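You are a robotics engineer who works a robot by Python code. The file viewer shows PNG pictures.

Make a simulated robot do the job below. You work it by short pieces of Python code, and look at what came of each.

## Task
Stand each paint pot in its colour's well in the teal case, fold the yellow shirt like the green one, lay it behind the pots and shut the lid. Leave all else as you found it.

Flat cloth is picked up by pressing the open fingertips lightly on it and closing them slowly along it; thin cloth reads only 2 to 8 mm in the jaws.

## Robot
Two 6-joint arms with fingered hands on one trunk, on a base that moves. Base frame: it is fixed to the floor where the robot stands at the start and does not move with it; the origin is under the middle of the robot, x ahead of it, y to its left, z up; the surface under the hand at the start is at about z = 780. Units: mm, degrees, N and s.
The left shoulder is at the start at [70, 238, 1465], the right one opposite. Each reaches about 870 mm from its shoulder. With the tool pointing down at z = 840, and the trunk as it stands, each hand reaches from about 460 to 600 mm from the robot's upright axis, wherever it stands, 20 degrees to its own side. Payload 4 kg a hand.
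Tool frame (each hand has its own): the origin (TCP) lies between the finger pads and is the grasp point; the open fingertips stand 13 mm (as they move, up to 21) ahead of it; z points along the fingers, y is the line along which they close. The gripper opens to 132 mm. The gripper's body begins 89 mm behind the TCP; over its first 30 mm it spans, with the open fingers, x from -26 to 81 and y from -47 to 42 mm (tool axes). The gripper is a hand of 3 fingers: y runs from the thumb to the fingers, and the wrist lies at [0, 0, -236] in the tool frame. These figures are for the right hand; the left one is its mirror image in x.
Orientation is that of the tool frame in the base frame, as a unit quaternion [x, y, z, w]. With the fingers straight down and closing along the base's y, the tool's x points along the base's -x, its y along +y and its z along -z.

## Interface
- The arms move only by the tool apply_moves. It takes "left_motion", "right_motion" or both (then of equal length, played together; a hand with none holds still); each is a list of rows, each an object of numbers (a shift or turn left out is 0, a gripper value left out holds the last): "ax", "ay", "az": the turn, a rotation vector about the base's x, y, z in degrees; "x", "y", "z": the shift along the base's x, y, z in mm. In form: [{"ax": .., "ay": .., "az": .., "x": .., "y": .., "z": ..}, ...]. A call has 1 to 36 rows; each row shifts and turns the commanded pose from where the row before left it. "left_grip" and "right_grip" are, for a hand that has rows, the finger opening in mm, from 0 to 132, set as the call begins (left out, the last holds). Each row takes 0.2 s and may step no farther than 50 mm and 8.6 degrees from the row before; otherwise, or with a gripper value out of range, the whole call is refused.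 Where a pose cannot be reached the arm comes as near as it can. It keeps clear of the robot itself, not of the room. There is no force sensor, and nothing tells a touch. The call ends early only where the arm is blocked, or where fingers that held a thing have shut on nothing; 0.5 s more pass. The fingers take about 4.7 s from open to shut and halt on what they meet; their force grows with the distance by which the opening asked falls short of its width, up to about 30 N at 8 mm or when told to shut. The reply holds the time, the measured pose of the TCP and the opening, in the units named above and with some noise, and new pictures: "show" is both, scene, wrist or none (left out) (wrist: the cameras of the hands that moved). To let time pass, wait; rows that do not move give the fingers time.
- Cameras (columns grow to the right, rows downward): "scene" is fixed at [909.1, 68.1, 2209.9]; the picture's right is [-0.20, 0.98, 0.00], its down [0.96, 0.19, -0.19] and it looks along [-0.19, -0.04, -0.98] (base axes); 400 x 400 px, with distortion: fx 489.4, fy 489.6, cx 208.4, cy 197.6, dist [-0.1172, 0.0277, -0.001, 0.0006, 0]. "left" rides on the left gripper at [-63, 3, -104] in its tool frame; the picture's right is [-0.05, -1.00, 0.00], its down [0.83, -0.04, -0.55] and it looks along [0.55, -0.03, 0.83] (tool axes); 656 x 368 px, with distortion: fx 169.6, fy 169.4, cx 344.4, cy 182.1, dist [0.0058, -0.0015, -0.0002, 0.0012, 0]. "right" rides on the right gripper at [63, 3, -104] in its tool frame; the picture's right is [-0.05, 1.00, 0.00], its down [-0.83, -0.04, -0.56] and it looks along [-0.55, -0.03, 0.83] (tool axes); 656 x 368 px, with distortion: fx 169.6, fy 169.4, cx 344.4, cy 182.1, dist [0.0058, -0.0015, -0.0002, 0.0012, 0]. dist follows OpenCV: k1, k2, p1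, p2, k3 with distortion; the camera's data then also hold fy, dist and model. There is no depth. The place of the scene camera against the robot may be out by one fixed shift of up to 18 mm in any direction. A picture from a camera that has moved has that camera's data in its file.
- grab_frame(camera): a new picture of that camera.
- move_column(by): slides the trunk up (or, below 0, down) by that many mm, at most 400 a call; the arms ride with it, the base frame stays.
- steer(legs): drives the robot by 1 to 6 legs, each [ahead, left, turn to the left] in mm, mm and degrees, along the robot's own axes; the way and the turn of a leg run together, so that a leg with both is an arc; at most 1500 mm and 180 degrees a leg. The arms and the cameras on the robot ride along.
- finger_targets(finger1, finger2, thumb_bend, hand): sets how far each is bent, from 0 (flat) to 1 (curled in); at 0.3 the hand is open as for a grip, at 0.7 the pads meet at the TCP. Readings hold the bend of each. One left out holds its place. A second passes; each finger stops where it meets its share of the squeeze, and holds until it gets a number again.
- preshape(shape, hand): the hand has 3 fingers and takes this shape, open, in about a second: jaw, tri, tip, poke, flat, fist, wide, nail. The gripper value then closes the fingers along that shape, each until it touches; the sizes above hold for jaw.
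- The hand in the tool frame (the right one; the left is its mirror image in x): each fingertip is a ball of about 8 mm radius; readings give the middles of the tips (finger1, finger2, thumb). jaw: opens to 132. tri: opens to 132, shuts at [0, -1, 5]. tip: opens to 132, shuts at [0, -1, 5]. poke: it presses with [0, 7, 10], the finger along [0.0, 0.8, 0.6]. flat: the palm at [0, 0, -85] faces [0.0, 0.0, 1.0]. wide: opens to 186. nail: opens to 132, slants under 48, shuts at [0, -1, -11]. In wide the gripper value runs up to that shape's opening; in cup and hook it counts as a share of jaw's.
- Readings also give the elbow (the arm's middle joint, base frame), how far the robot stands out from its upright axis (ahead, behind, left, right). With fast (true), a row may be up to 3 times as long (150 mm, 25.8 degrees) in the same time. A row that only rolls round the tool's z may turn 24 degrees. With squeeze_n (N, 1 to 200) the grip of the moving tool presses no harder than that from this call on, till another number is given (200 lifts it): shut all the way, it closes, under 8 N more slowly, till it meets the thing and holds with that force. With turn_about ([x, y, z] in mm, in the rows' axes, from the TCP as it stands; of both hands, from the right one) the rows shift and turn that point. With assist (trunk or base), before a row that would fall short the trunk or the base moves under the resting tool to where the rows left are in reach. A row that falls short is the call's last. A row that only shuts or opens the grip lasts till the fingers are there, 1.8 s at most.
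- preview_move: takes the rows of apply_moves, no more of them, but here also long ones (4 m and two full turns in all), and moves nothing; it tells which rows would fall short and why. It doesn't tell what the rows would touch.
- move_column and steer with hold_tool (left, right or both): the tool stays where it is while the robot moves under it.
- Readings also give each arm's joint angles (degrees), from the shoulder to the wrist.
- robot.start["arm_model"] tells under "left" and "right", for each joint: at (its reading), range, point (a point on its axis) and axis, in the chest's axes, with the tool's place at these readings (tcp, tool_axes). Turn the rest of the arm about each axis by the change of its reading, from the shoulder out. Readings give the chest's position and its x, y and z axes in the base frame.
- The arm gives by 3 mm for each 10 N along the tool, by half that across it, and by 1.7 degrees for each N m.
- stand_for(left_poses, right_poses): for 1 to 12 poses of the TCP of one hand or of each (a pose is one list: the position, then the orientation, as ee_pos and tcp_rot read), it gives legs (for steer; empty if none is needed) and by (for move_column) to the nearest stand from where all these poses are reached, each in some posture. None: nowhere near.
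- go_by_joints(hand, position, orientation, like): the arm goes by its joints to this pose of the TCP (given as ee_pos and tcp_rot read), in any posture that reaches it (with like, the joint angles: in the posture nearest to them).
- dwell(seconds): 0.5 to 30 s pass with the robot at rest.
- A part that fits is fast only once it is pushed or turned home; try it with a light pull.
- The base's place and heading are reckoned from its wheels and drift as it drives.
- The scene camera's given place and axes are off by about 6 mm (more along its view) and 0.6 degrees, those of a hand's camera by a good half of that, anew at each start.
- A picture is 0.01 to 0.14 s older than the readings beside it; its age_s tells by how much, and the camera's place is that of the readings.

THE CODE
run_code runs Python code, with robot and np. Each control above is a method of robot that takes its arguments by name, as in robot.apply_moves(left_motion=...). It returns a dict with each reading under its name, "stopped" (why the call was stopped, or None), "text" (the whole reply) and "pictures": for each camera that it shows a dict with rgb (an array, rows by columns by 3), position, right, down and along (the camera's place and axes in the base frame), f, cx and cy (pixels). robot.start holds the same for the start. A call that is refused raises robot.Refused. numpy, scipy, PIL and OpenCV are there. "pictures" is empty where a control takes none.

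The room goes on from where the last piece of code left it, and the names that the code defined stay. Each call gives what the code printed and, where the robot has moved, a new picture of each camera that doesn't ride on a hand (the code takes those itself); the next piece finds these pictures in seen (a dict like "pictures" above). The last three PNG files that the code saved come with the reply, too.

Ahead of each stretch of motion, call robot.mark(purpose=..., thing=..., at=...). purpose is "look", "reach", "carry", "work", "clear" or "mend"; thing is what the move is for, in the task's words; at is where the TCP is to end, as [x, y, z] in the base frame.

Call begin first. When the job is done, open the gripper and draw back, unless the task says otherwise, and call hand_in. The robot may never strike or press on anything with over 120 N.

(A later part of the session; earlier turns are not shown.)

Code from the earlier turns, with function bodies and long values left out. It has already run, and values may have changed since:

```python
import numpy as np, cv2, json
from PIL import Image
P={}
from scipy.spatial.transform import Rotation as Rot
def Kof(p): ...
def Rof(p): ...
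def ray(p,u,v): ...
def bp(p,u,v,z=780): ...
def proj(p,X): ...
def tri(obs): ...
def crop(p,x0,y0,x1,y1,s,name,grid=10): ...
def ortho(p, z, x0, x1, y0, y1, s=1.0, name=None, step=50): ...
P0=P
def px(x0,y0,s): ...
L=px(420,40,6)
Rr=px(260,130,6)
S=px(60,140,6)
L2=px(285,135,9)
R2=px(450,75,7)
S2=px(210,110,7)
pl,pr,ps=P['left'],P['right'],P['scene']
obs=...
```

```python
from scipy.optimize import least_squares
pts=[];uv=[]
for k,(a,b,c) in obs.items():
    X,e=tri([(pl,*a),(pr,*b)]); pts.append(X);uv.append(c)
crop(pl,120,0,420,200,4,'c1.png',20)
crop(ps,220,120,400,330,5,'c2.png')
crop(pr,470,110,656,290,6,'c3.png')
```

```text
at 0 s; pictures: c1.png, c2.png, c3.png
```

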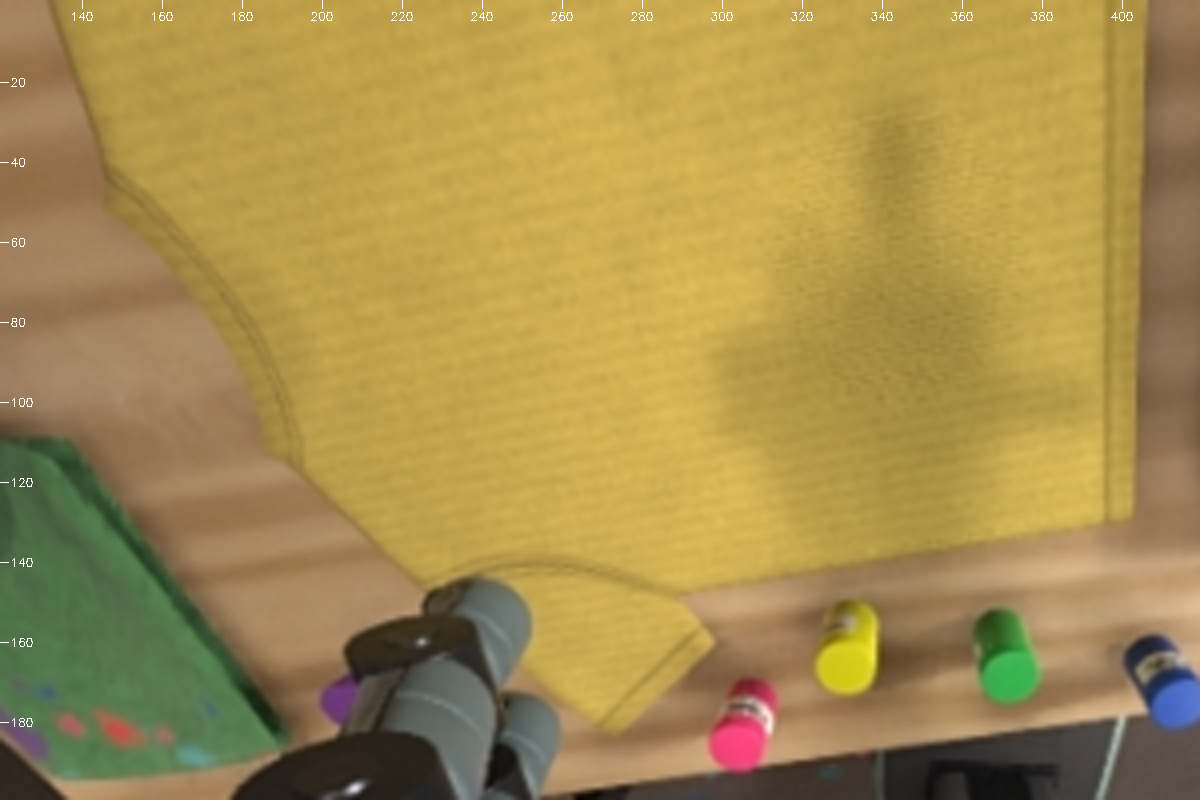

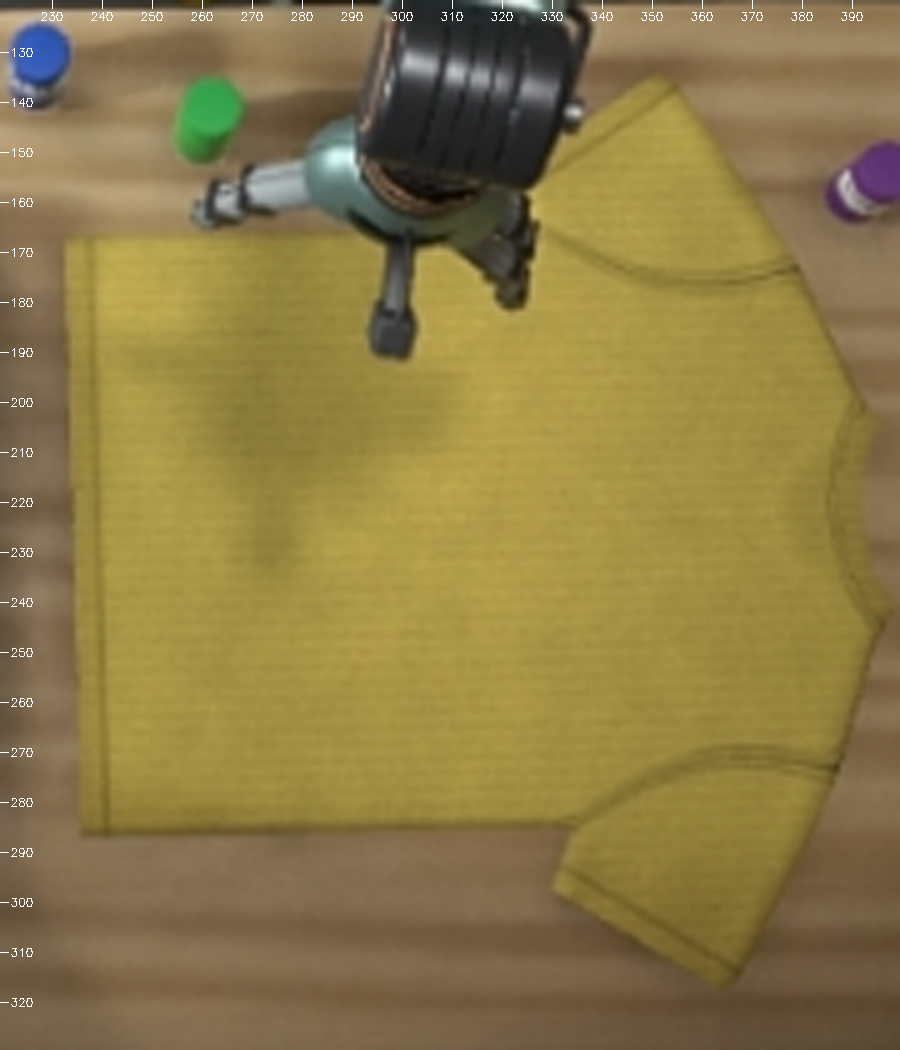

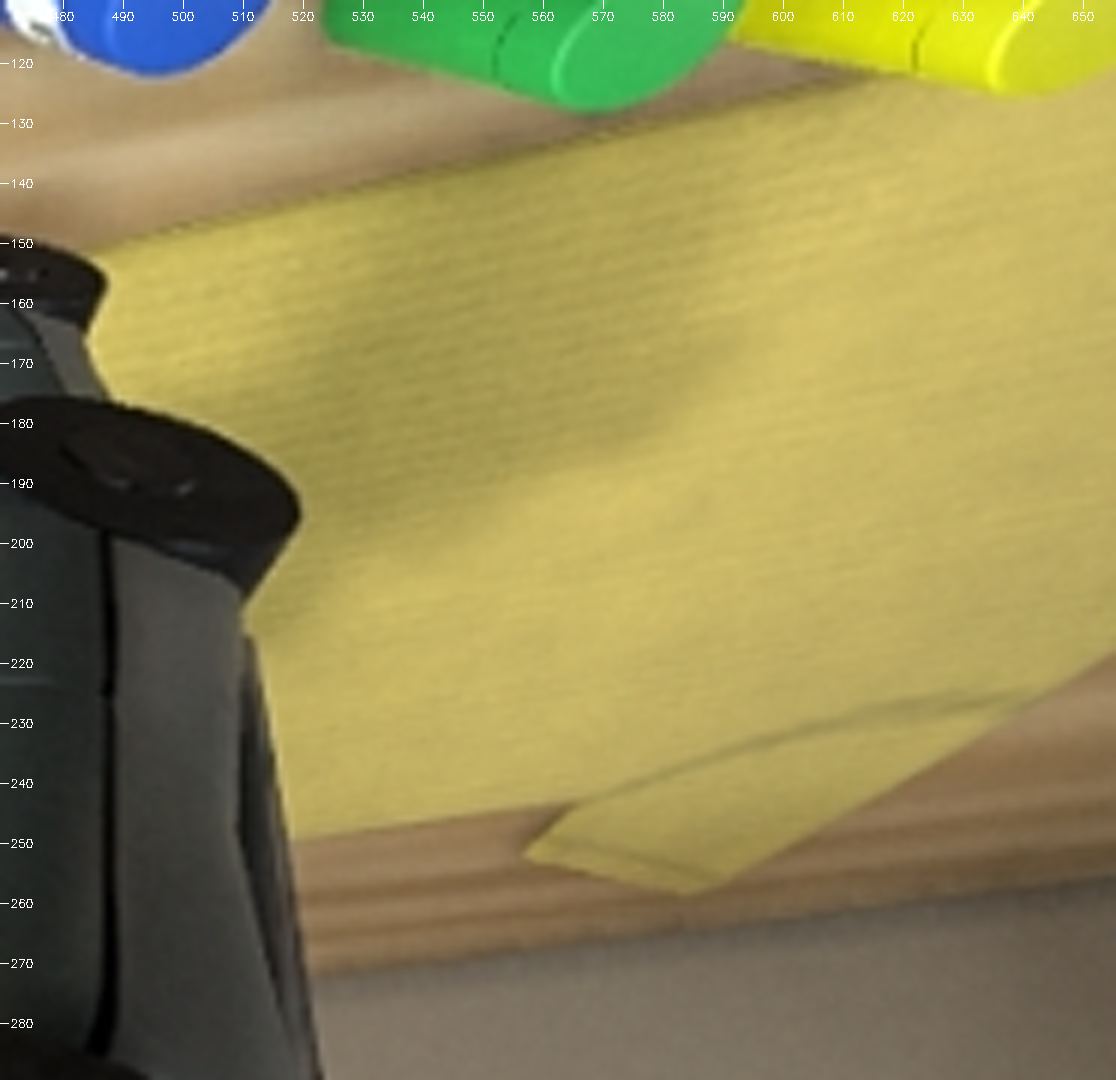

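```python
L3=px(120,0,4);S3=px(220,120,5);R3=px(470,110,6)
ZT=782
more=[(pl,L3(1134,517),S3(65,240)),(pl,L3(615,735),S3(662,73)),(pl,L3(264,450),S3(879,417)),(pl,L3(104,204),S3(893,607)),
(pr,R3(523,853),S3(551,888)),(pr,R3(693,896),S3(726,989)),(pr,R3(567,803),S3(571,824))]
pts2=list(pts);uv2=list(uv);w=[1]*len(pts)
for p,a,c in more:
    pts2.append(bp(p,*a,ZT));uv2.append(c);w.append(.6 if p is pl else .25)
pts2=np.array(pts2);uv2=np.array(uv2);w=np.array(w)
def adj(p,q):
    R=Rot.from_rotvec(np.radians(q[3:6])).as_matrix()@Rof(p); o=dict(p); o['position']=np.array(p['position'])+q[:3]
    o['right'],o['down'],o['along']=R.T; return o
def res(q): return np.r_[((proj(adj(ps,q),pts2)-uv2)*w[:,None]).ravel()/.4,q[:3]/14,q[3:]/.5]
sol=least_squares(res,np.zeros(6));qs=sol.x;print(np.round(qs,2).tolist());print((proj(adj(ps,qs),pts2)-uv2).T)
def SC(p): return adj(p,qs)
psc=SC(ps)
TH=np.radians(12.2);Dv=np.array([np.cos(TH),np.sin(TH),0]);Lv=np.array([-np.sin(TH),np.cos(TH),0]);Zv=np.array([0,0,1.])
TM=np.array([Dv,Lv,Zv]).T
def T(X): return np.array(X)@TM      # base->table axes
def B(X): return TM@np.array(X,float)
for n,c in dict(hemN=(65,240),hemF=(81,837),armpitF=(571,824),cuffF1=(551,888),cuffF2=(726,989),shF=(838,768),neckF=(893,607),neckN=(879,417),shN=(798,268),cuffN2=(662,73)).items():
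    print(n,T(bp(psc,*S3(*c),ZT)))
for n,c in dict(cuffN1=(716,643),armpitN=(686,593)).items(): print(n,T(bp(pl,*L3(*c),ZT)))
for k,X in zip(obs,pts): print(k,T(X))
print('pink pot',bp(pl,*L2(177,459),842.7),'yellow',bp(pl,*L2(418,290),842.7),'purple',bp(psc,*S2(1314,309),842.7))
for n,c in dict(FR=(275,116),FL=(901,103),BL=(911,803),BR=(262,809)).items(): print(n,T(bp(psc,*S(*c),836)))
for z in (1150,1170,1190):
  print(z,[T(bp(psc,*S(*c),z)) for c in [(55,953),(922,943),(55,1024),(922,1015),(410,969),(545,968)]])
print('orange',[T(bp(psc,*S(682,1026),z)) for z in (780,812,843)])
print('table',[T(bp(psc,*c,780)) for c in [(101.3,339),(399,333),(107,130),(399,120)]])
L4=px(50,85,7)
for z in (780,795,805):print('green',z,[T(bp(pl,*L4(*c),z)) for c in [(82,275),(122,190),(398,130),(582,208),(985,712),(597,767)]])
print([T(bp(pl,*L4(*c),780)) for c in [(615,180),(1000,700),(0,255),(650,840)]])
```

```text
[5.04, -13.74, 33.07, -0.05, -0.22, -0.29]
[[-0.   0.   0.1  0.1 -0.1 -0.1  0.2  0.  -0.2 -0.6 -0.6  0.4  0.8  1.3  0.1 -2. ]
 [ 0.3  0.2  0.   0.1  0.  -0.3 -0.3 -0.1  0.  -0.2 -0.   0.6 -0.   0.1  0.6 -0.5]]
hemN [533.3 -60.3 782. ]
hemF [895.7 -61.7 782. ]
armpitF [896.2 230.1 782. ]
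cuffF1 [933.4 215.9 782. ]
cuffF2 [996.1 317.6 782. ]
shF [868.5 395.1 782. ]
neckF [772.6 437.3 782. ]
neckN [655.2 438.9 782. ]
shN [560.1 395.9 782. ]
cuffN2 [432.3 319.9 782. ]
cuffN1 [493.  218.9 782. ]
armpitN [531.3 226.8 782. ]
w_purple [ 557.  -411.5  808.6]
w_blue [ 557.1 -361.7  808. ]
w_green [ 556.9 -311.2  808.8]
w_yellow [ 557.  -261.6  808.4]
w_orange [ 556.9 -211.7  808.3]
c_fr [ 510.6 -442.7  835.8]
c_div [ 598.  -434.6  825.7]
blue [431.9 -74.3 842.7]
green [467.9  26.8 842.7]
pink pot [394.3 294.1 842.7] yellow [452.9 224.7 842.7] purple [411.6 534.5 842.7]
FR [ 511.7 -442.3  836. ]
FL [ 512.4 -130.2  836. ]
BL [ 856.2 -132.9  836. ]
BR [ 853.7 -443.1  836. ]
1150 [array([ 917.3, -452.6, 1150. ]), array([ 918.2, -131.6, 1150. ]), array([ 943.3, -452.1, 1150. ]), array([ 944.3, -132.2, 1150. ]), array([ 924.4, -319.9, 1150. ]), array([ 924.8, -270.1, 1150. ])]
1170 [array([ 917.1, -446.9, 1170. ]), array([ 918. , -131.8, 1170. ]), array([ 942.6, -446.4, 1170. ]), array([ 943.6, -132.4, 1170. ]), array([ 924.1, -316.7, 1170. ]), array([ 924.4, -267.7, 1170. ])]
1190 [array([ 916.9, -441.1, 1190. ]), array([ 917.8, -131.9, 1190. ]), array([ 941.9, -440.7, 1190. ]), array([ 942.9, -132.5, 1190. ]), array([ 923.7, -313.4, 1190. ]), array([ 924.1, -265.4, 1190. ])]
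orange [array([ 960.7, -247.1,  780. ]), array([ 959.4, -244.7,  812. ]), array([ 958.3, -242.5,  843. ])]
table [array([1040.5, -459.3,  780. ]), array([1046.4,  419.4,  780. ]), array([ 402.1, -451.2,  780. ]), array([386.3, 478.8, 780. ])]
green 780 [array([684.2, 762.7, 780. ]), array([705.1, 718.7, 780. ]), array([704.8, 608.3, 780. ]), array([673.6, 569.2, 780. ]), array([462.7, 574.1, 780. ]), array([464.4, 767.5, 780. ])]
green 795 [array([684. , 737.7, 795. ]), array([704.1, 695.2, 795. ]), array([703.9, 588.8, 795. ]), array([673.8, 551. , 795. ]), array([470.3, 555.8, 795. ]), array([472. , 742.3, 795. ])]
green 805 [array([683.8, 721. , 805. ]), array([703.5, 679.6, 805. ]), array([703.3, 575.7, 805. ]), array([673.9, 538.9, 805. ]), array([475.4, 543.6, 805. ]), array([477.1, 725.5, 805. ])]
[array([679.4, 550.7, 780. ]), array([467.3, 563.4, 780. ]), array([694.8, 784.1, 780. ]), array([422.3, 779.7, 780. ])]
at 0 s; pictures: none, as the robot has not moved
```

```python
AM=robot.start['arm_model']
def _rot(a,t):
    K=np.array([[0,-a[2],a[1]],[a[2],0,-a[0]],[-a[1],a[0],0]]);return np.eye(3)+np.sin(t)*K+(1-np.cos(t))*K@K
ACT=[0,1,3,4,5,6]
def fk(h,q):
    m=AM[h];R=np.eye(3);t=np.zeros(3);Pj=[];Aj=[]
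    for i in range(7):
        p=np.array(m['point'][i]);a=np.array(m['axis'][i])
        Pj.append(R@p+t);Aj.append(R@a)
        if i==2: continue
        Ri=_rot(a/np.linalg.norm(a),np.radians(q[i]-m['at'][i])); t=R@(p-Ri@p)+t;R=R@Ri
    return R@np.array(m['tcp'])+t,R@np.array(m['tool_axes']).T,np.array(Pj),np.array(Aj)
def ik(h,p,Rt,q0=None,it=60):
    m=AM[h];q=np.array(m['at'] if q0 is None else q0,float);rg=np.array(m['range'])
    for k in range(it):
        x,R,Pj,Aj=fk(h,q);e=np.r_[p-x,200*Rot.from_matrix(Rt@R.T).as_rotvec()]
        if np.linalg.norm(e)<.2:break
        J=np.array([np.r_[np.cross(Aj[i],x-Pj[i]),200*Aj[i]] for i in ACT]).T
        dq=np.degrees(np.linalg.solve(J.T@J+100*np.eye(6),J.T@e));dq*=min(1,20/np.abs(dq).max())
        q[ACT]+=dq;q=np.clip(q,rg[:,0],rg[:,1])
    return q,np.linalg.norm(e)
def Rz(a): return Rot.from_euler('z',a,degrees=True).as_matrix()
RD=np.diag([-1.,1,-1])
def down(yaw): return Rz(yaw)@RD
for H in (1465,1400,1330,1260):
  for z in (790,900):
    print('H',H,'z',z,' (left arm) cols y=-50..650')
    for x in range(750,100,-50):
        s=''
        for y in range(-50,700,50):
            q,e=ik('left',np.array([x-4,y,z-H]),RD,it=25); s+=' #' if e<1 else ' .'
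        print('%4d'%x,s)
print([T(bp(psc,*c,z)) for c,z in [((30,324),0),((373,113),760),((362,0),760),((187,100),250),((290,70),250),((230,123),250),((216,62),250),((268,72),250)]])
```

```text
H 1465 z 790  (left arm) cols y=-50..650
 750  . . . . . . . . . . . . . . .
 700  . . . . . . . . . . . . . . .
 650  . . . . . . . . . . . . . . .
 600  . . . . . . . . . . . . . . .
 550  . . . . . . . . . . . . . . .
 500  . . . # # # # # # # . . . . .
 450  . . # # # # # # # # # # . . .
 400  . . # # # # # # # # # # # . .
 350  . . . # # # # # # # # # # # .
 300  . . . # # # # # # # # # # # .
 250  . . . # # # # # # # # # # # #
 200  . . . . # # # # # # # # # # #
 150  . . . . # # # # # # # # # # #
H 1465 z 900  (left arm) cols y=-50..650
 750  . . . . . . . . . . . . . . .
 700  . . . . . . . . . . . . . . .
 650  . . . . . . . . . . . . . . .
 600  . . . # # # # # # . . . . . .
 550  . . # # # # # # # # # # . . .
 500  . . # # # # # # # # # # # . .
 450  . . . # # # # # # # # # # # .
 400  . . . . # # # # # # # # # # #
 350  . . . . # # # # # # # # # # #
 300  . . . . # # # # # # # # # # #
 250  . . . . . # # # # # # # # # #
 200  . . . . . # # # # # # # . # #
 150  . . . . . # # # # # # . . . #
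H 1400 z 790  (left arm) cols y=-50..650
 750  . . . . . . . . . . . . . . .
 700  . . . . . . . . . . . . . . .
 650  . . . . . . . . . . . . . . .
 600  . . . . . . . . . . . . . . .
 550  . . # # # # # # # # . . . . .
 500  . . # # # # # # # # # # . . .
 450  . . . # # # # # # # # # # . .
 400  . . . # # # # # # # # # # # .
 350  . . . . # # # # # # # # # # #
 300  . . . . # # # # # # # # # # #
 250  . . . . # # # # # # # # # # #
 200  . . . . # # # # # # # # # # #
 150  . . . . . # # # # # # # # # #
H 1400 z 900  (left arm) cols y=-50..650
 750  . . . . . . . . . . . . . . .
 700  . . . . . . . . . . . . . . .
 650  . . . . . # # . . . . . . . .
 600  . # # # # # # # # # # . . . .
 550  . . # # # # # # # # # # # . .
 500  . . . # # # # # # # # # # # .
 450  . . . . # # # # # # # # # # #
 400  . . . . # # # # # # # # # # #
 350  . . . . . # # # # # # # # # #
 300  . . . . . # # # # # # # # # #
 250  . . . . . # # # # # . . . . .
 200  . . . . . # # # # . . . . . .
 150  . . . . . # # # # . . . . . .
H 1330 z 790  (left arm) cols y=-50..650
 750  . . . . . . . . . . . . . . .
 700  . . . . . . . . . . . . . . .
 650  . . . . . . . . . . . . . . .
 600  . . # # # # # # # # . . . . .
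 550  . . # # # # # # # # # # . . .
 500  . . . # # # # # # # # # # # .
 450  . . . # # # # # # # # # # # #
 400  . . . . # # # # # # # # # # #
 350  . . . . # # # # # # # # # # #
 300  . . . . . # # # # # # # # # #
 250  . . . . . # # # # # # # # # #
 200  . . . . . # # # # # # . . . .
 150  . . . . . # # # # # . . . . .
H 1330 z 900  (left arm) cols y=-50..650
 750  . . . . . . . . . . . . . . .
 700  . . . . . . . . . . . . . . .
 650  . . # # # # # # # # . . . . .
 600  . . # # # # # # # # # # . . .
 550  . . . # # # # # # # # # # # .
 500  . . . . # # # # # # # # # # #
 450  . . . . # . . # # # # # # # #
 400  . . . . . . . . # # # # # # #
 350  . . . . . . . # # # # # . . #
 300  . . . . . # . # # . . . . . .
 250  . . . . . . # # . . . . . . .
 200  . . . . . . . . . . . . . . .
 150  . . . . . . . . . . . . . . .
H 1260 z 790  (left arm) cols y=-50..650
 750  . . . . . . . . . . . . . . .
 700  . . . . . . . . . . . . . . .
 650  . . . . # # # # # . . . . . .
 600  . . # # # # # # # # # # . . .
 550  . . . # # # # # # # # # # . .
 500  . . . # # # # # # # # # # # #
 450  . . . . # # # # # # # # # # #
 400  . . . . # # # # # # # # # # #
 350  . . . . . # # # # # # # # # #
 300  . . . . . # # # # # # . . . .
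 250  . . . . . # # # # . . . . . .
 200  . . . . . . # # # . . . . . .
 150  . . . . . . . # . . . . . . .
H 1260 z 900  (left arm) cols y=-50..650
 750  . . . . . . . . . . . . . . .
 700  . . . . . . . . . . . . . . .
 650  . # # # # # # # # # # . . . .
 600  . . # # # # # # # # # # # . .
 550  . . . . . . . . . # # # # # .
 500  . . . . . . . . . . # # # # #
 450  . . . . . . . . . . # # # # #
 400  . . . . . . . . . # # # # # #
 350  . . . . . . . . # # . . . . .
 300  . . . . . . . . . . . . . . .
 250  . . . . . . . . . . . . . . .
 200  . . . . . . . . . . . . . . .
 150  . . . . . . . . . . . . . . .
[array([1045.2, -959.6,    0. ]), array([354.5, 402.8, 760. ]), array([-59.8, 407.8, 760. ]), array([  92.4, -218.7,  250. ]), array([-40.2, 236.7, 250. ]), array([201.5, -35.8, 250. ]), array([-84. , -88.7, 250. ]), array([-31.9, 138.8, 250. ])]
at 0 s; pictures: none, as the robot has not moved
```

```python
crop(ps,170,0,400,135,6,'c1.png')
crop(pl,230,170,440,345,6,'c2.png')
crop(pr,280,0,656,130,4,'c3.png',20)
print('cabinet',[T(bp(pr,*c,0)) for c in [(98,0),(221,160)]])
print('leg',[T(bp(pr,*c,0)) for c in [(326,94),(336,104)]])
```

```text
cabinet [array([ -209.3, -1274.6,     0. ]), array([  621.8, -1254.4,     0. ])]
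leg [array([ 419.2, -401.1,    0. ]), array([ 484.6, -360.9,    0. ])]
at 0 s; pictures: c1.png, c2.png, c3.png
```

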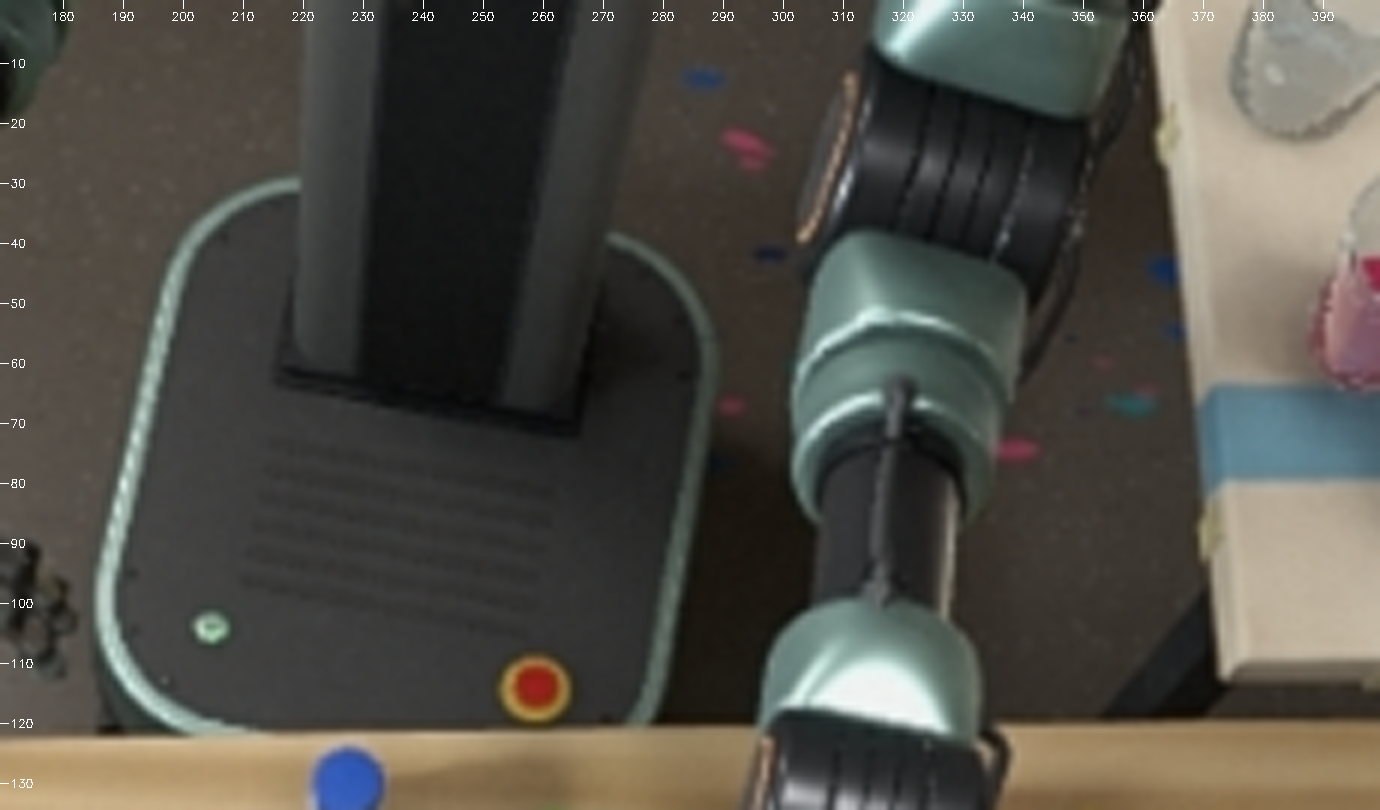

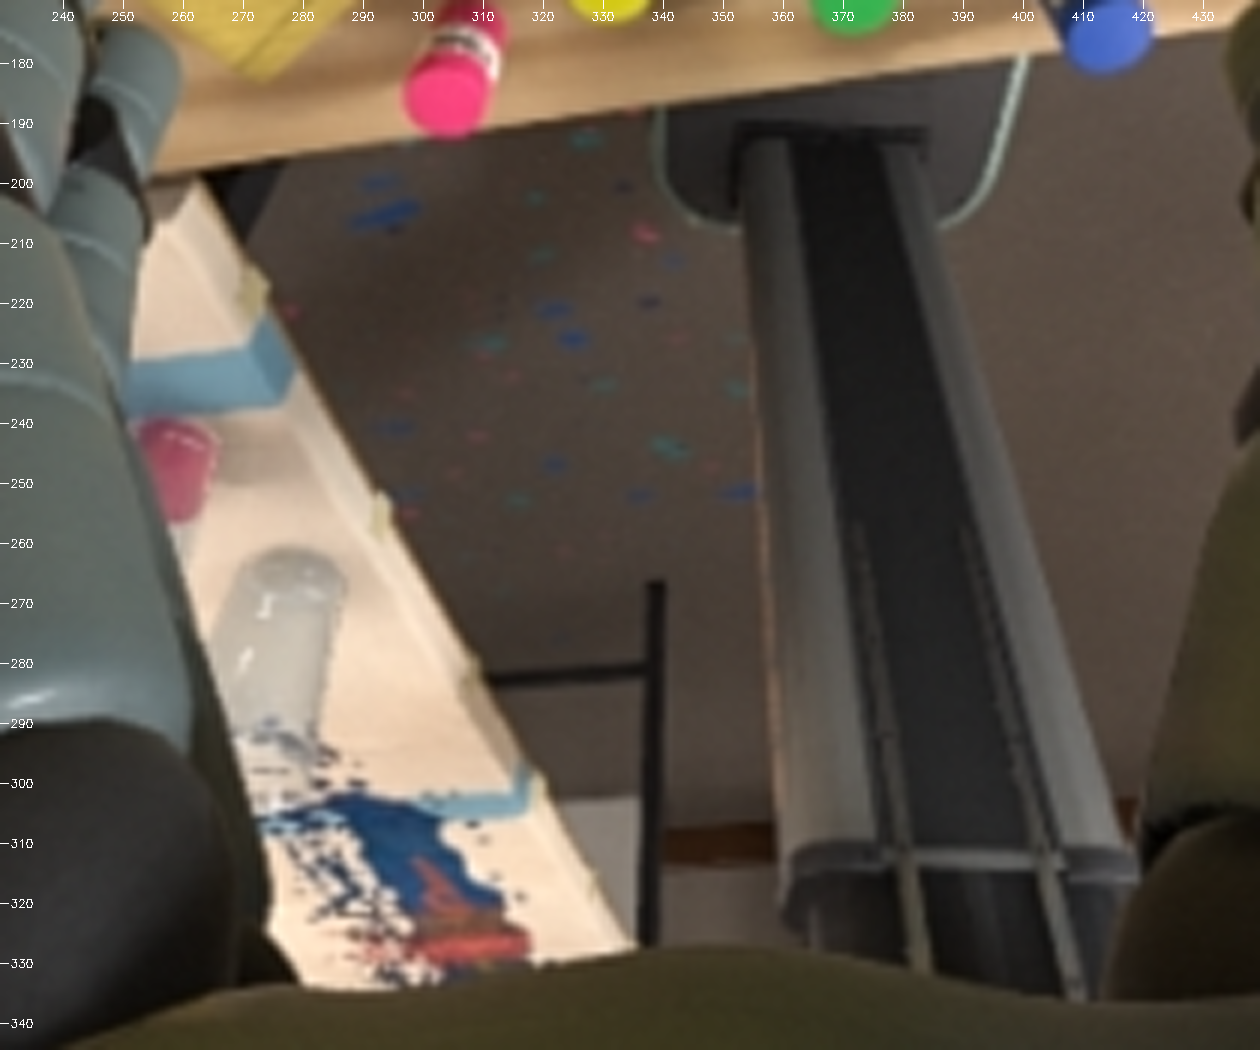

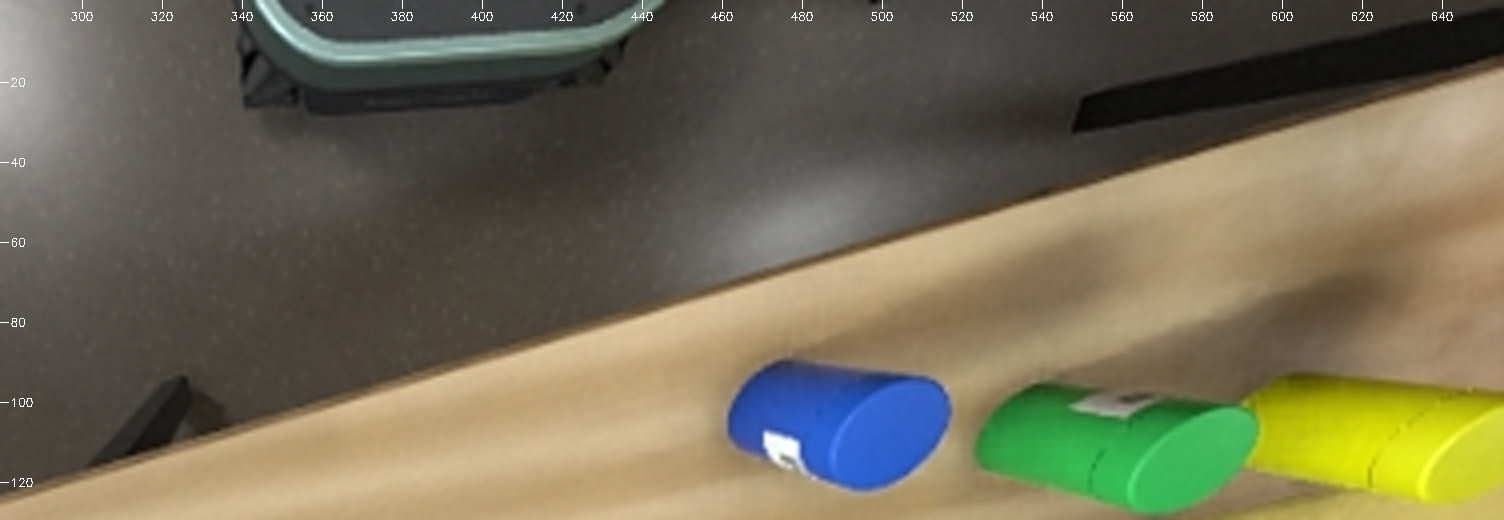

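```python
print('side leg',[T(bp(pr,*c,0)) for c in [(547.5,32.5),(550,24)]], T(bp(psc,353,119,0)))
print('base',[bp(pr,*c,0) for c in [(340,26),(356,28),(415,24),(432,18)]],[bp(psc,*c,250) for c in [(186,100),(289,58),(215,29),(216,63),(266,72),(258.7,114)]])
print('side table',tri([(psc,370.6,87.6),(pl,271.3,216.8)]),tri([(psc,364,22),(pl,292.5,255.3)]))
def reach(h,base,H,Xt,Rt,q0=None):
    # base=(d,l,heading in table axes); Xt,Rt in table axes
    Rb=Rz(base[2]); p=Rb.T@(np.array(Xt,float)-[base[0],base[1],0])-[4,0,H]
    q,e=ik(h,p,Rb.T@Rt,q0,it=40)
    rg=np.array(AM[h]['range']);m=np.minimum(q-rg[:,0],rg[:,1]-q); m[3]=min(q[3]-20,144-q[3])
    return q,(m[ACT].min() if e<1 else -e)
G=down(-90)
pots=dict(blue=(432,-74),green=(468,27),yellow=tuple(T([452.9,224.7,0])[:2]),pink=tuple(T([394.3,294.1,0])[:2]),purple=tuple(T([411.6,534.5,0])[:2]))
wells=dict(purple=(557,-411.5),blue=(557,-361.5),green=(557,-311.5),yellow=(557,-261.6),orange=(557,-211.7),pink=(557,-161.7))
print(pots)
def marg(h,base,H,lst):
    q=None;ms=[]
    for X,R in lst:
        q,m=reach(h,base,H,X,R,q); ms.append(m)
        if m<0: break
    return min(ms)
import itertools
for names in (['blue','green','yellow','pink'],['blue','green'],['yellow','pink']):
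    out=[]
    for d,l,a,H in itertools.product((20,80,140),(60,110,160),(0,15,30,45),(1400,1465)):
        lst=[((*pots[n],z),G) for n in (names[-1],names[0]) for z in (920,843)]+[((*wells[n],z),G) for n in (names[0],names[-1]) for z in (920,848)]
        out.append((round(marg('right',(d,l,a),H,lst),1),d,l,a,H))
    print(names,sorted(out)[::-1][:6])
```

```text
side leg [array([449.1, 715.3,   0. ]), array([417.4, 715.3,   0. ])] [102.3 578.2   0. ]
base [array([ 210.2, -204.9,    0. ]), array([ 221.3, -128.7,    0. ]), array([222.3, 150.8,   0. ]), array([205.6, 226.2,   0. ])] [array([ 137.4, -198.5,  250. ]), array([-145.8,  209.8,  250. ]), array([-222.4, -139.3,  250. ]), array([ -58.7, -103.6,  250. ]), array([-58.8, 120.3, 250. ]), array([140.6, 121.5, 250. ])]
side table (array([164.5, 458.8, 737.1]), [array([0.5, 0.4]), array([0.6, 0.2])]) (array([-70.3, 406.5, 745.1]), [array([0.3, 0.1]), array([0.2, 0. ])])
{'blue': (432, -74), 'green': (468, 27), 'yellow': (np.float64(490.1563402856986), np.float64(123.91635113144022)), 'pink': (np.float64(447.5457097545374), np.float64(204.13264726718106)), 'purple': (np.float64(515.2574857935623), np.float64(435.4475092748803))}
['blue', 'green', 'yellow', 'pink'] [(np.float64(10.6), 20, 160, 30, 1465), (np.float64(4.2), 20, 110, 30, 1465), (np.float64(-5.8), 20, 60, 30, 1465), (np.float64(-7.7), 140, 160, 45, 1400), (np.float64(-11.0), 80, 110, 45, 1465), (np.float64(-14.5), 140, 110, 45, 1465)]
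['blue', 'green'] [(np.float64(19.5), 20, 110, 30, 1465), (np.float64(17.9), 80, 160, 15, 1465), (np.float64(17.4), 20, 60, 30, 1465), (np.float64(15.8), 140, 160, 15, 1465), (np.float64(15.2), 20, 110, 15, 1465), (np.float64(10.7), 20, 160, 30, 1465)]
['yellow', 'pink'] [(np.float64(10.6), 20, 160, 30, 1465), (np.float64(4.2), 20, 110, 30, 1465), (np.float64(-5.8), 20, 60, 30, 1465), (np.float64(-7.7), 140, 160, 45, 1400), (np.float64(-14.5), 140, 110, 45, 1465), (np.float64(-37.3), 20, 110, 30, 1400)]
at 0 s; pictures: none, as the robot has not moved
```

```python
from scipy.spatial.transform import Slerp
ST=dict(robot.start)
class W: R=TM.T.copy(); t=np.zeros(3)      # odom -> table frame
def o2w(p): return W.R@np.array(p,float)+W.t
def w2o(p): return W.R.T@(np.array(p,float)-W.t)
def meas(h,s=None):
    s=s or ST; return np.array(s[h+'_ee_pos'],float),Rot.from_quat(s[h+'_tcp_rot']).as_matrix()
CMD={h:meas(h) for h in ('left','right')}
def wpose(h): p,R=meas(h); return o2w(p),W.R@R
def wcmd(h): p,R=CMD[h]; return o2w(p),W.R@R
def wbase():
    x,y,a=ST['robot x, y, heading'];p=o2w([x,y,0]);return np.array([p[0],p[1],a+np.degrees(np.arctan2(W.R[1,0],W.R[0,0]))])
def upd(r):
    global ST; ST=dict(ST); ST.update({k:v for k,v in r.items() if k!='pictures'})
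    if r.get('stopped'): print('STOPPED:',r['stopped'])
    return r
def status(hs=('left','right')):
    print('t',ST['time'],'base',wbase(),'chest',ST['chest position'][2])
    for h in hs:
        p,R=wpose(h);pc,Rc=wcmd(h)
        print(' ',h,p,'err',p-pc,np.round(np.degrees(Rot.from_matrix(R@Rc.T).as_rotvec()),1),'w',ST[h+'_width'],'q',ST[h+'_joint angles'])
def dense(p0,R0,wps,blend=40,n=400):
    ps_=[p0]+[np.array(w[0],float) for w in wps];Rs=[R0]
    for w in wps: Rs.append(Rs[-1] if len(w)<2 or w[1] is None else w[1])
    seg=[max(np.linalg.norm(ps_[i+1]-ps_[i]),np.degrees(Rot.from_matrix(Rs[i+1]@Rs[i].T).magnitude())*50/8.3,1e-3) for i in range(len(wps))]
    s=np.r_[0,np.cumsum(seg)];sl=Slerp(s,Rot.from_matrix(np.array(Rs)));ps_=np.array(ps_)
    u=np.linspace(0,s[-1],n);pp=np.array([np.interp(u,s,ps_[:,k]) for k in range(3)]).T
    for i in range(1,len(wps)):
        b=min(blend,seg[i-1]*.45,seg[i]*.45)
        if b<1: continue
        a0=np.array([np.interp(s[i]-b,s,ps_[:,k]) for k in range(3)]);a1=np.array([np.interp(s[i]+b,s,ps_[:,k]) for k in range(3)])
        m=np.abs(u-s[i])<b;t=((u[m]-s[i]+b)/(2*b))[:,None];pp[m]=(1-t)**2*a0+2*t*(1-t)*ps_[i]+t*t*a1
    return u,pp,sl
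def timing(Ltot,v,v0=14,v1=10,acc=16):
    # fractions of the way for each row: ramp up, cruise, ramp down
    for N in range(1,400):
        k=np.arange(N);st=np.minimum(np.minimum(v0+acc*k,v1+acc*.8*k[::-1]),v)
        if st.sum()>=Ltot-1e-6: return np.cumsum(st)/st.sum()
def plan(paths,v=45,blend=40,**kw):
    D={h:dense(*wcmd(h),w,blend) for h,w in paths.items()}
    fr=timing(max(d[0][-1] for d in D.values()),v,**kw);out={}
    for h,(u,pp,sl) in D.items():
        uu=np.minimum(fr*u[-1],u[-1]);out[h]=[(np.array([np.interp(x,u,pp[:,k]) for k in range(3)]),sl(x).as_matrix()) for x in uu]
    return out
def rows_of(h,poses):
    p,R=CMD[h];rows=[]
    for pw,Rw in poses:
        pn=w2o(pw);Rn=W.R.T@Rw;d=pn-p;a=np.degrees(Rot.from_matrix(Rn@R.T).as_rotvec())
        rows.append(dict(zip(('x','y','z','ax','ay','az'),[float(round(t,3)) for t in np.r_[d,a]])));p,R=pn,Rn
    return rows,(p,R)
def check(pl_,base=None,H=None):
    base=wbase() if base is None else base;H=H or ST['chest position'][2]
    for h,poses in pl_.items():
        q=ST[h+'_joint angles'];ms=[]
        for p,R in poses: q,m=reach(h,base,H,p,R,q);ms.append(m)
        print(h,'margins',np.round(ms).astype(int).tolist(),'q end',q)
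def play(pl_,grip={},**kw):
    N=len(next(iter(pl_.values())));r=None
    for i in range(0,N,36):
        a={};end={}
        for h,poses in pl_.items():
            a[h+'_motion'],end[h]=rows_of(h,poses[i:i+36])
            if h in grip and i==0: a[h+'_grip']=grip[h]
        r=upd(robot.apply_moves(**a,**kw));CMD.update(end)
        if r['stopped'] or 'short' in r['text']:
            print(r['text'][:600])
            for h in pl_: CMD[h]=meas(h)
            raise RuntimeError('stopped')
    return r
def move(paths,v=45,grip={},blend=40,sq=None,**kw):
    k={} if sq is None else dict(squeeze_n=sq)
    return play(plan(paths,v,blend,**kw),grip,**k)
def grip(g,sq=None,n=1):
    k={} if sq is None else dict(squeeze_n=sq)
    return play({h:[wcmd(h)]*n for h in g},g,**k)
def mark(purpose,thing,at): robot.mark(purpose=purpose,thing=thing,at=[float(round(x,1)) for x in w2o(at)])
QC={'left':np.zeros(6),'right':np.zeros(6)}
LOG=[]
def wcam(p,h=None):
    o=dict(p);R=Rof(p);pos=np.array(p['position'],float)
    if h:
        q=QC[h];pos=pos+R@q[:3];R=R@Rot.from_rotvec(np.radians(q[3:])).as_matrix()
    o['position']=o2w(pos);o['right'],o['down'],o['along']=(W.R@R).T;return o
def snap(h):
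    r=upd(robot.grab_frame(camera=h));p=r['pictures'][h]
    if h=='scene':
        o=SC(p);o['position']=TM.T@o['position'];o['right'],o['down'],o['along']=(TM.T@Rof(o)).T;return o
    o=wcam(p,h);o['raw']=p;o['tool']=meas(h);o['h']=h;LOG.append(o);return o
def save(p,name,s=2):
    Image.fromarray(cv2.resize(p['rgb'],None,fx=s,fy=s,interpolation=cv2.INTER_CUBIC)).save(name)
pl_=plan({'left':[((515,435,935),G)]});check(pl_)
print(robot.preview_move(left_motion=rows_of('left',pl_['left'])[0])['text'])
mark('reach','purple paint pot',(515,435,843))
r=play(pl_,{'left':62});print(r['text']);status()
a1=snap('left');save(a1,'c1.png')
```

```text
left margins [0, 0, 1, 2, 4, 7, 11, 16, 20, 25, 29, 32, 33] q end [  2.5  43.7   0.   75.4  44.2 -82.2   2. ]
every row is in reach
left fingertips at the last pose, as now bent (base frame): [[485.0, 538.0, 931.0], [480.0, 561.0, 931.0], [337.0, 518.0, 932.0]]
time: 3.8
left_ee_pos: [410.5, 533.9, 935.8]
left_tcp_rot: [0.627, 0.779, -0.001, -0.001]
left_width: 61.6
left_shape: jaw
left_bend: [0.52, 0.52, 0.51]
left_fingertips: [[-11.9, 37.9, 5.4], [11.8, 38.2, 5.1], [-0.1, -39.8, 3.2]]
left_joint angles: [1.8, 44.3, 0.0, 76.8, 44.7, -82.4, 3.0]
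left_elbow: [107.0, 462.0, 1237.0]
right_ee_pos: [446.6, -194.2, 986.6]
right_tcp_rot: [0.0, 1.0, -0.001, -0.001]
right_width: 131.9
right_shape: jaw
right_bend: [0.3, 0.3, 0.3]
right_fingertips: [[11.7, 73.8, 5.3], [-12.2, 73.6, 4.7], [0.2, -74.8, 3.9]]
right_joint angles: [6.6, -8.5, 0.0, 101.7, -9.0, -108.2, -91.8]
right_elbow: [136.0, -190.0, 1154.0]
left joints allow a turn about the tool's z of: [170.0, -170.0]
trunk travel left (down, up): [-911.0, 29.0]
robot x, y, heading: [0.2, -0.8, 0.1]
stands out: [480.0, 240.0, 580.0, 300.0]
chest position: [2.7, 1.7, 1464.9]
chest axes: [[1.0, 0.0, -0.0018], [0.0, 1.0, -0.0012], [0.0018, 0.0012, 1.0]]
t 3.8 base [  0.   -0.8 -12.1] chest 1464.9
  left [514.1 435.1 935.8] err [-0.9  0.1  0.8] [0.  0.2 0.1] w 61.6 q [1.8, 44.3, 0.0, 76.8, 44.7, -82.4, 3.0]
  right [ 395.5 -284.2  986.6] err [0.1 0.7 0.3] [-0.1  0.   0. ] w 131.9 q [6.6, -8.5, 0.0, 101.7, -9.0, -108.2, -91.8]
at 4 s; pictures: scene, c1.png
```

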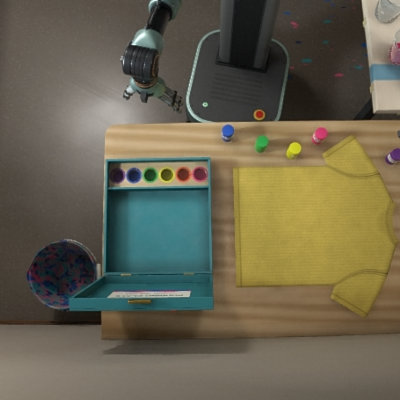

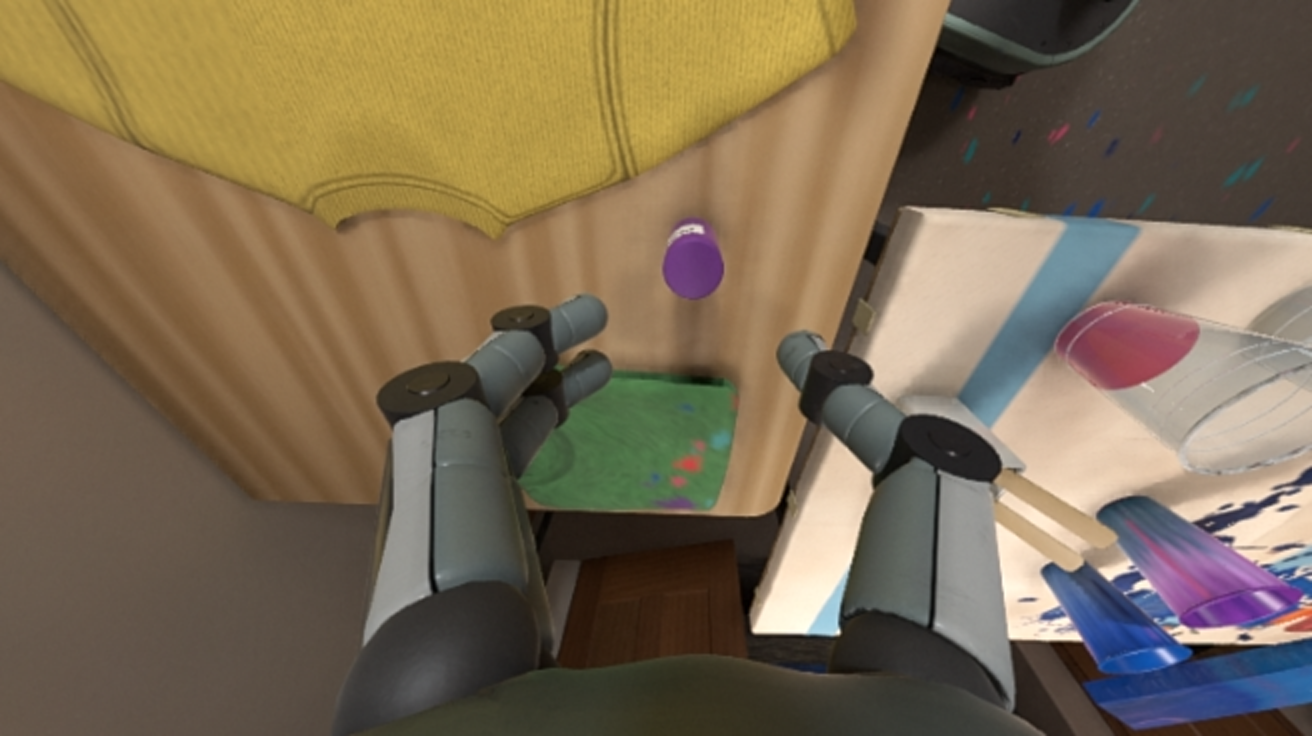

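```python
from scipy.ndimage import map_coordinates,gaussian_filter
def lab(p):
    if 'lab' not in p: p['lab']=gaussian_filter(cv2.cvtColor(p['rgb'].astype('f4')/255,cv2.COLOR_RGB2Lab),(.6,.6,0))
    return p['lab']
def circ(c,r,n=40,ax=(0,0,1)):
    ax=np.array(ax,float);ax/=np.linalg.norm(ax);e1=np.cross(ax,[0,1,0.]) if abs(ax[1])<.9 else np.cross(ax,[1,0,0.]);e1/=np.linalg.norm(e1);e2=np.cross(ax,e1)
    t=np.arange(n)*2*np.pi/n;return np.array(c,float)+r*(np.outer(np.cos(t),e1)+np.outer(np.sin(t),e2)),-np.outer(np.sin(t),e1)+np.outer(np.cos(t),e2)
def cyl_pts(p,top,r,hgt,ax=(0,0,1),rb=None):
    ax=np.array(ax,float);ax/=np.linalg.norm(ax);rb=rb or r;top=np.array(top,float)
    a,ta=circ(top,r,40,ax);b,tb=circ(top-ax*hgt,rb,40,ax)
    v=p['position']-top;v-=ax*(v@ax);dist=np.linalg.norm(v);v/=dist;s=np.cross(ax,v);c=r/dist;sn=np.sqrt(1-c*c)
    sides=[top-ax*hgt*f+(r+(rb-r)*(f>.2))*(v*c+sg*s*sn) for sg in (1,-1) for f in np.linspace(.05,.95,8)]
    vis=np.r_[np.ones(40),((b-(top-ax*hgt))@v>rb*c),np.ones(16)]
    return np.r_[a,b,sides],np.r_[ta,tb,np.tile(ax,(16,1))],vis
def edges(p,X,Tn,rad):
    uv=proj(p,X);t=proj(p,X+.2*Tn)-uv;n=np.c_[-t[:,1],t[:,0]];n/=np.linalg.norm(n,axis=1)[:,None]+1e-9
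    s=np.arange(-rad-.5,rad+.51,.25);Q=uv[:,None]+s[None,:,None]*n[:,None];I=lab(p)
    V=np.stack([map_coordinates(I[...,k],[Q[...,1],Q[...,0]],order=1,mode='nearest') for k in range(3)],-1)
    g=np.linalg.norm(V[:,4:]-V[:,:-4],axis=2);s=s[2:-2];k=g.argmax(1);gm=g.max(1)
    ww=np.clip(g-.7*gm[:,None],0,None)*(np.abs(s[None]-s[k][:,None])<1.1);off=(ww*s).sum(1)/(ww.sum(1)+1e-9)
    H_,W_=I.shape[:2];ok=(uv[:,0]>2)&(uv[:,0]<W_-3)&(uv[:,1]>2)&(uv[:,1]<H_-3)&(k>0)&(k<len(s)-1)
    return uv+off[:,None]*n,n,np.clip(gm/15,0,1)*ok*(gm>4)
def fit(models,x0,sig=None,rads=(5,3,2,1.5)):
    # models(x)-> list of (picture,X,tangent,weight)
    x=np.array(x0,float)
    for rad in rads:
        E=[(*edges(p,X,Tn,rad),w) for p,X,Tn,w in models(x)]
        def f(y):
            r=[((proj(p,X)-e)*n).sum(1)*g*w for (p,X,_,_),(e,n,g,w) in zip(models(y),E)]
            if sig is not None: r.append((y-x0)/np.array(sig)*.5)
            return np.concatenate(r)
        s=least_squares(f,x,loss='cauchy',f_scale=.25*rad,x_scale=1);x=s.x
    return x,np.median(np.abs(s.fun[np.abs(s.fun)>0]))
def overlay(p,Xs,name,s=8,pad=14):
    uv=np.concatenate([proj(p,X) for X in Xs]);H_,W_=p['rgb'].shape[:2]
    x0,y0=np.maximum(uv.min(0).astype(int)-pad,0);x1,y1=np.minimum(uv.max(0).astype(int)+pad,[W_,H_])
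    s=min(s,1400/(x1-x0),1000/(y1-y0))
    im=cv2.resize(p['rgb'][y0:y1,x0:x1],None,fx=s,fy=s,interpolation=cv2.INTER_CUBIC).copy()
    for u,v in uv: cv2.circle(im,(int((u-x0+.5)*s),int((v-y0+.5)*s)),1,(255,255,255),-1);cv2.circle(im,(int((u-x0+.5)*s),int((v-y0+.5)*s)),2,(0,0,0),1)
    Image.fromarray(im).save(name)
# start pictures in the table frame
s0={h:dict(wcam(P0[h],h),raw=P0[h],h=h) for h in ('left','right')}
for n in ('blue','green'):
    m=lambda x:[(p,*cyl_pts(p,x[:3],x[3],x[4],rb=x[5])) for p in s0.values()]
    x,e=fit(m,[*pots[n],842.7,16.5,62,16.5],rads=(3,2,1.5));print(n,x,e)
m=lambda x:[(a1,*cyl_pts(a1,x[:3],16.3,62))]
x,e=fit(m,[*pots['purple'],842.7],rads=(8,5,3,2,1.5));print('purple',x,e)
X,_,v=m(x)[0][1:];overlay(a1,[X[v>0]],'c1.png')
pT,RT=wpose('left')
def intool(p,u,v,xpl):
    o=RT.T@(p['position']-pT);d=RT.T@ray(p,u,v);return o+d*(xpl-o[0])/d[0]
print('finger PIP',intool(a1,214,193,-23),'DIP',intool(a1,260,159,-21),'tip',intool(a1,293,157,-12),'thumb',intool(a1,475,222,-11),intool(a1,419,185,-9),intool(a1,400,176,0))
print(proj(a1,[pT+RT@np.array(t) for t in ST['left_fingertips']]))
ortho(a1,800,420,780,500,820,3,'c2.png')
crop(a1,130,60,420,270,5,'c3.png')
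```

```text
blue [431.9 -75.3 843.5  17.8  62.   17.3] 0.11618685469218774
green [468.4  26.4 843.5  17.8  62.3  17.2] 0.14805212122140055
purple [511.3 430.9 857.6] 0.09678983081774689
finger PIP [-23.  49. -53.] DIP [-21.   46.  -20.1] tip [-12.   35.    2.6] thumb [-11.  -56.9 -51.2] [ -9.  -44.1 -20.9] [  0.  -41.7   3.5]
[[289.9 155.2]
 [293.3 183.5]
 [397.6 176. ]]
at 4 s; pictures: c1.png, c2.png, c3.png
```

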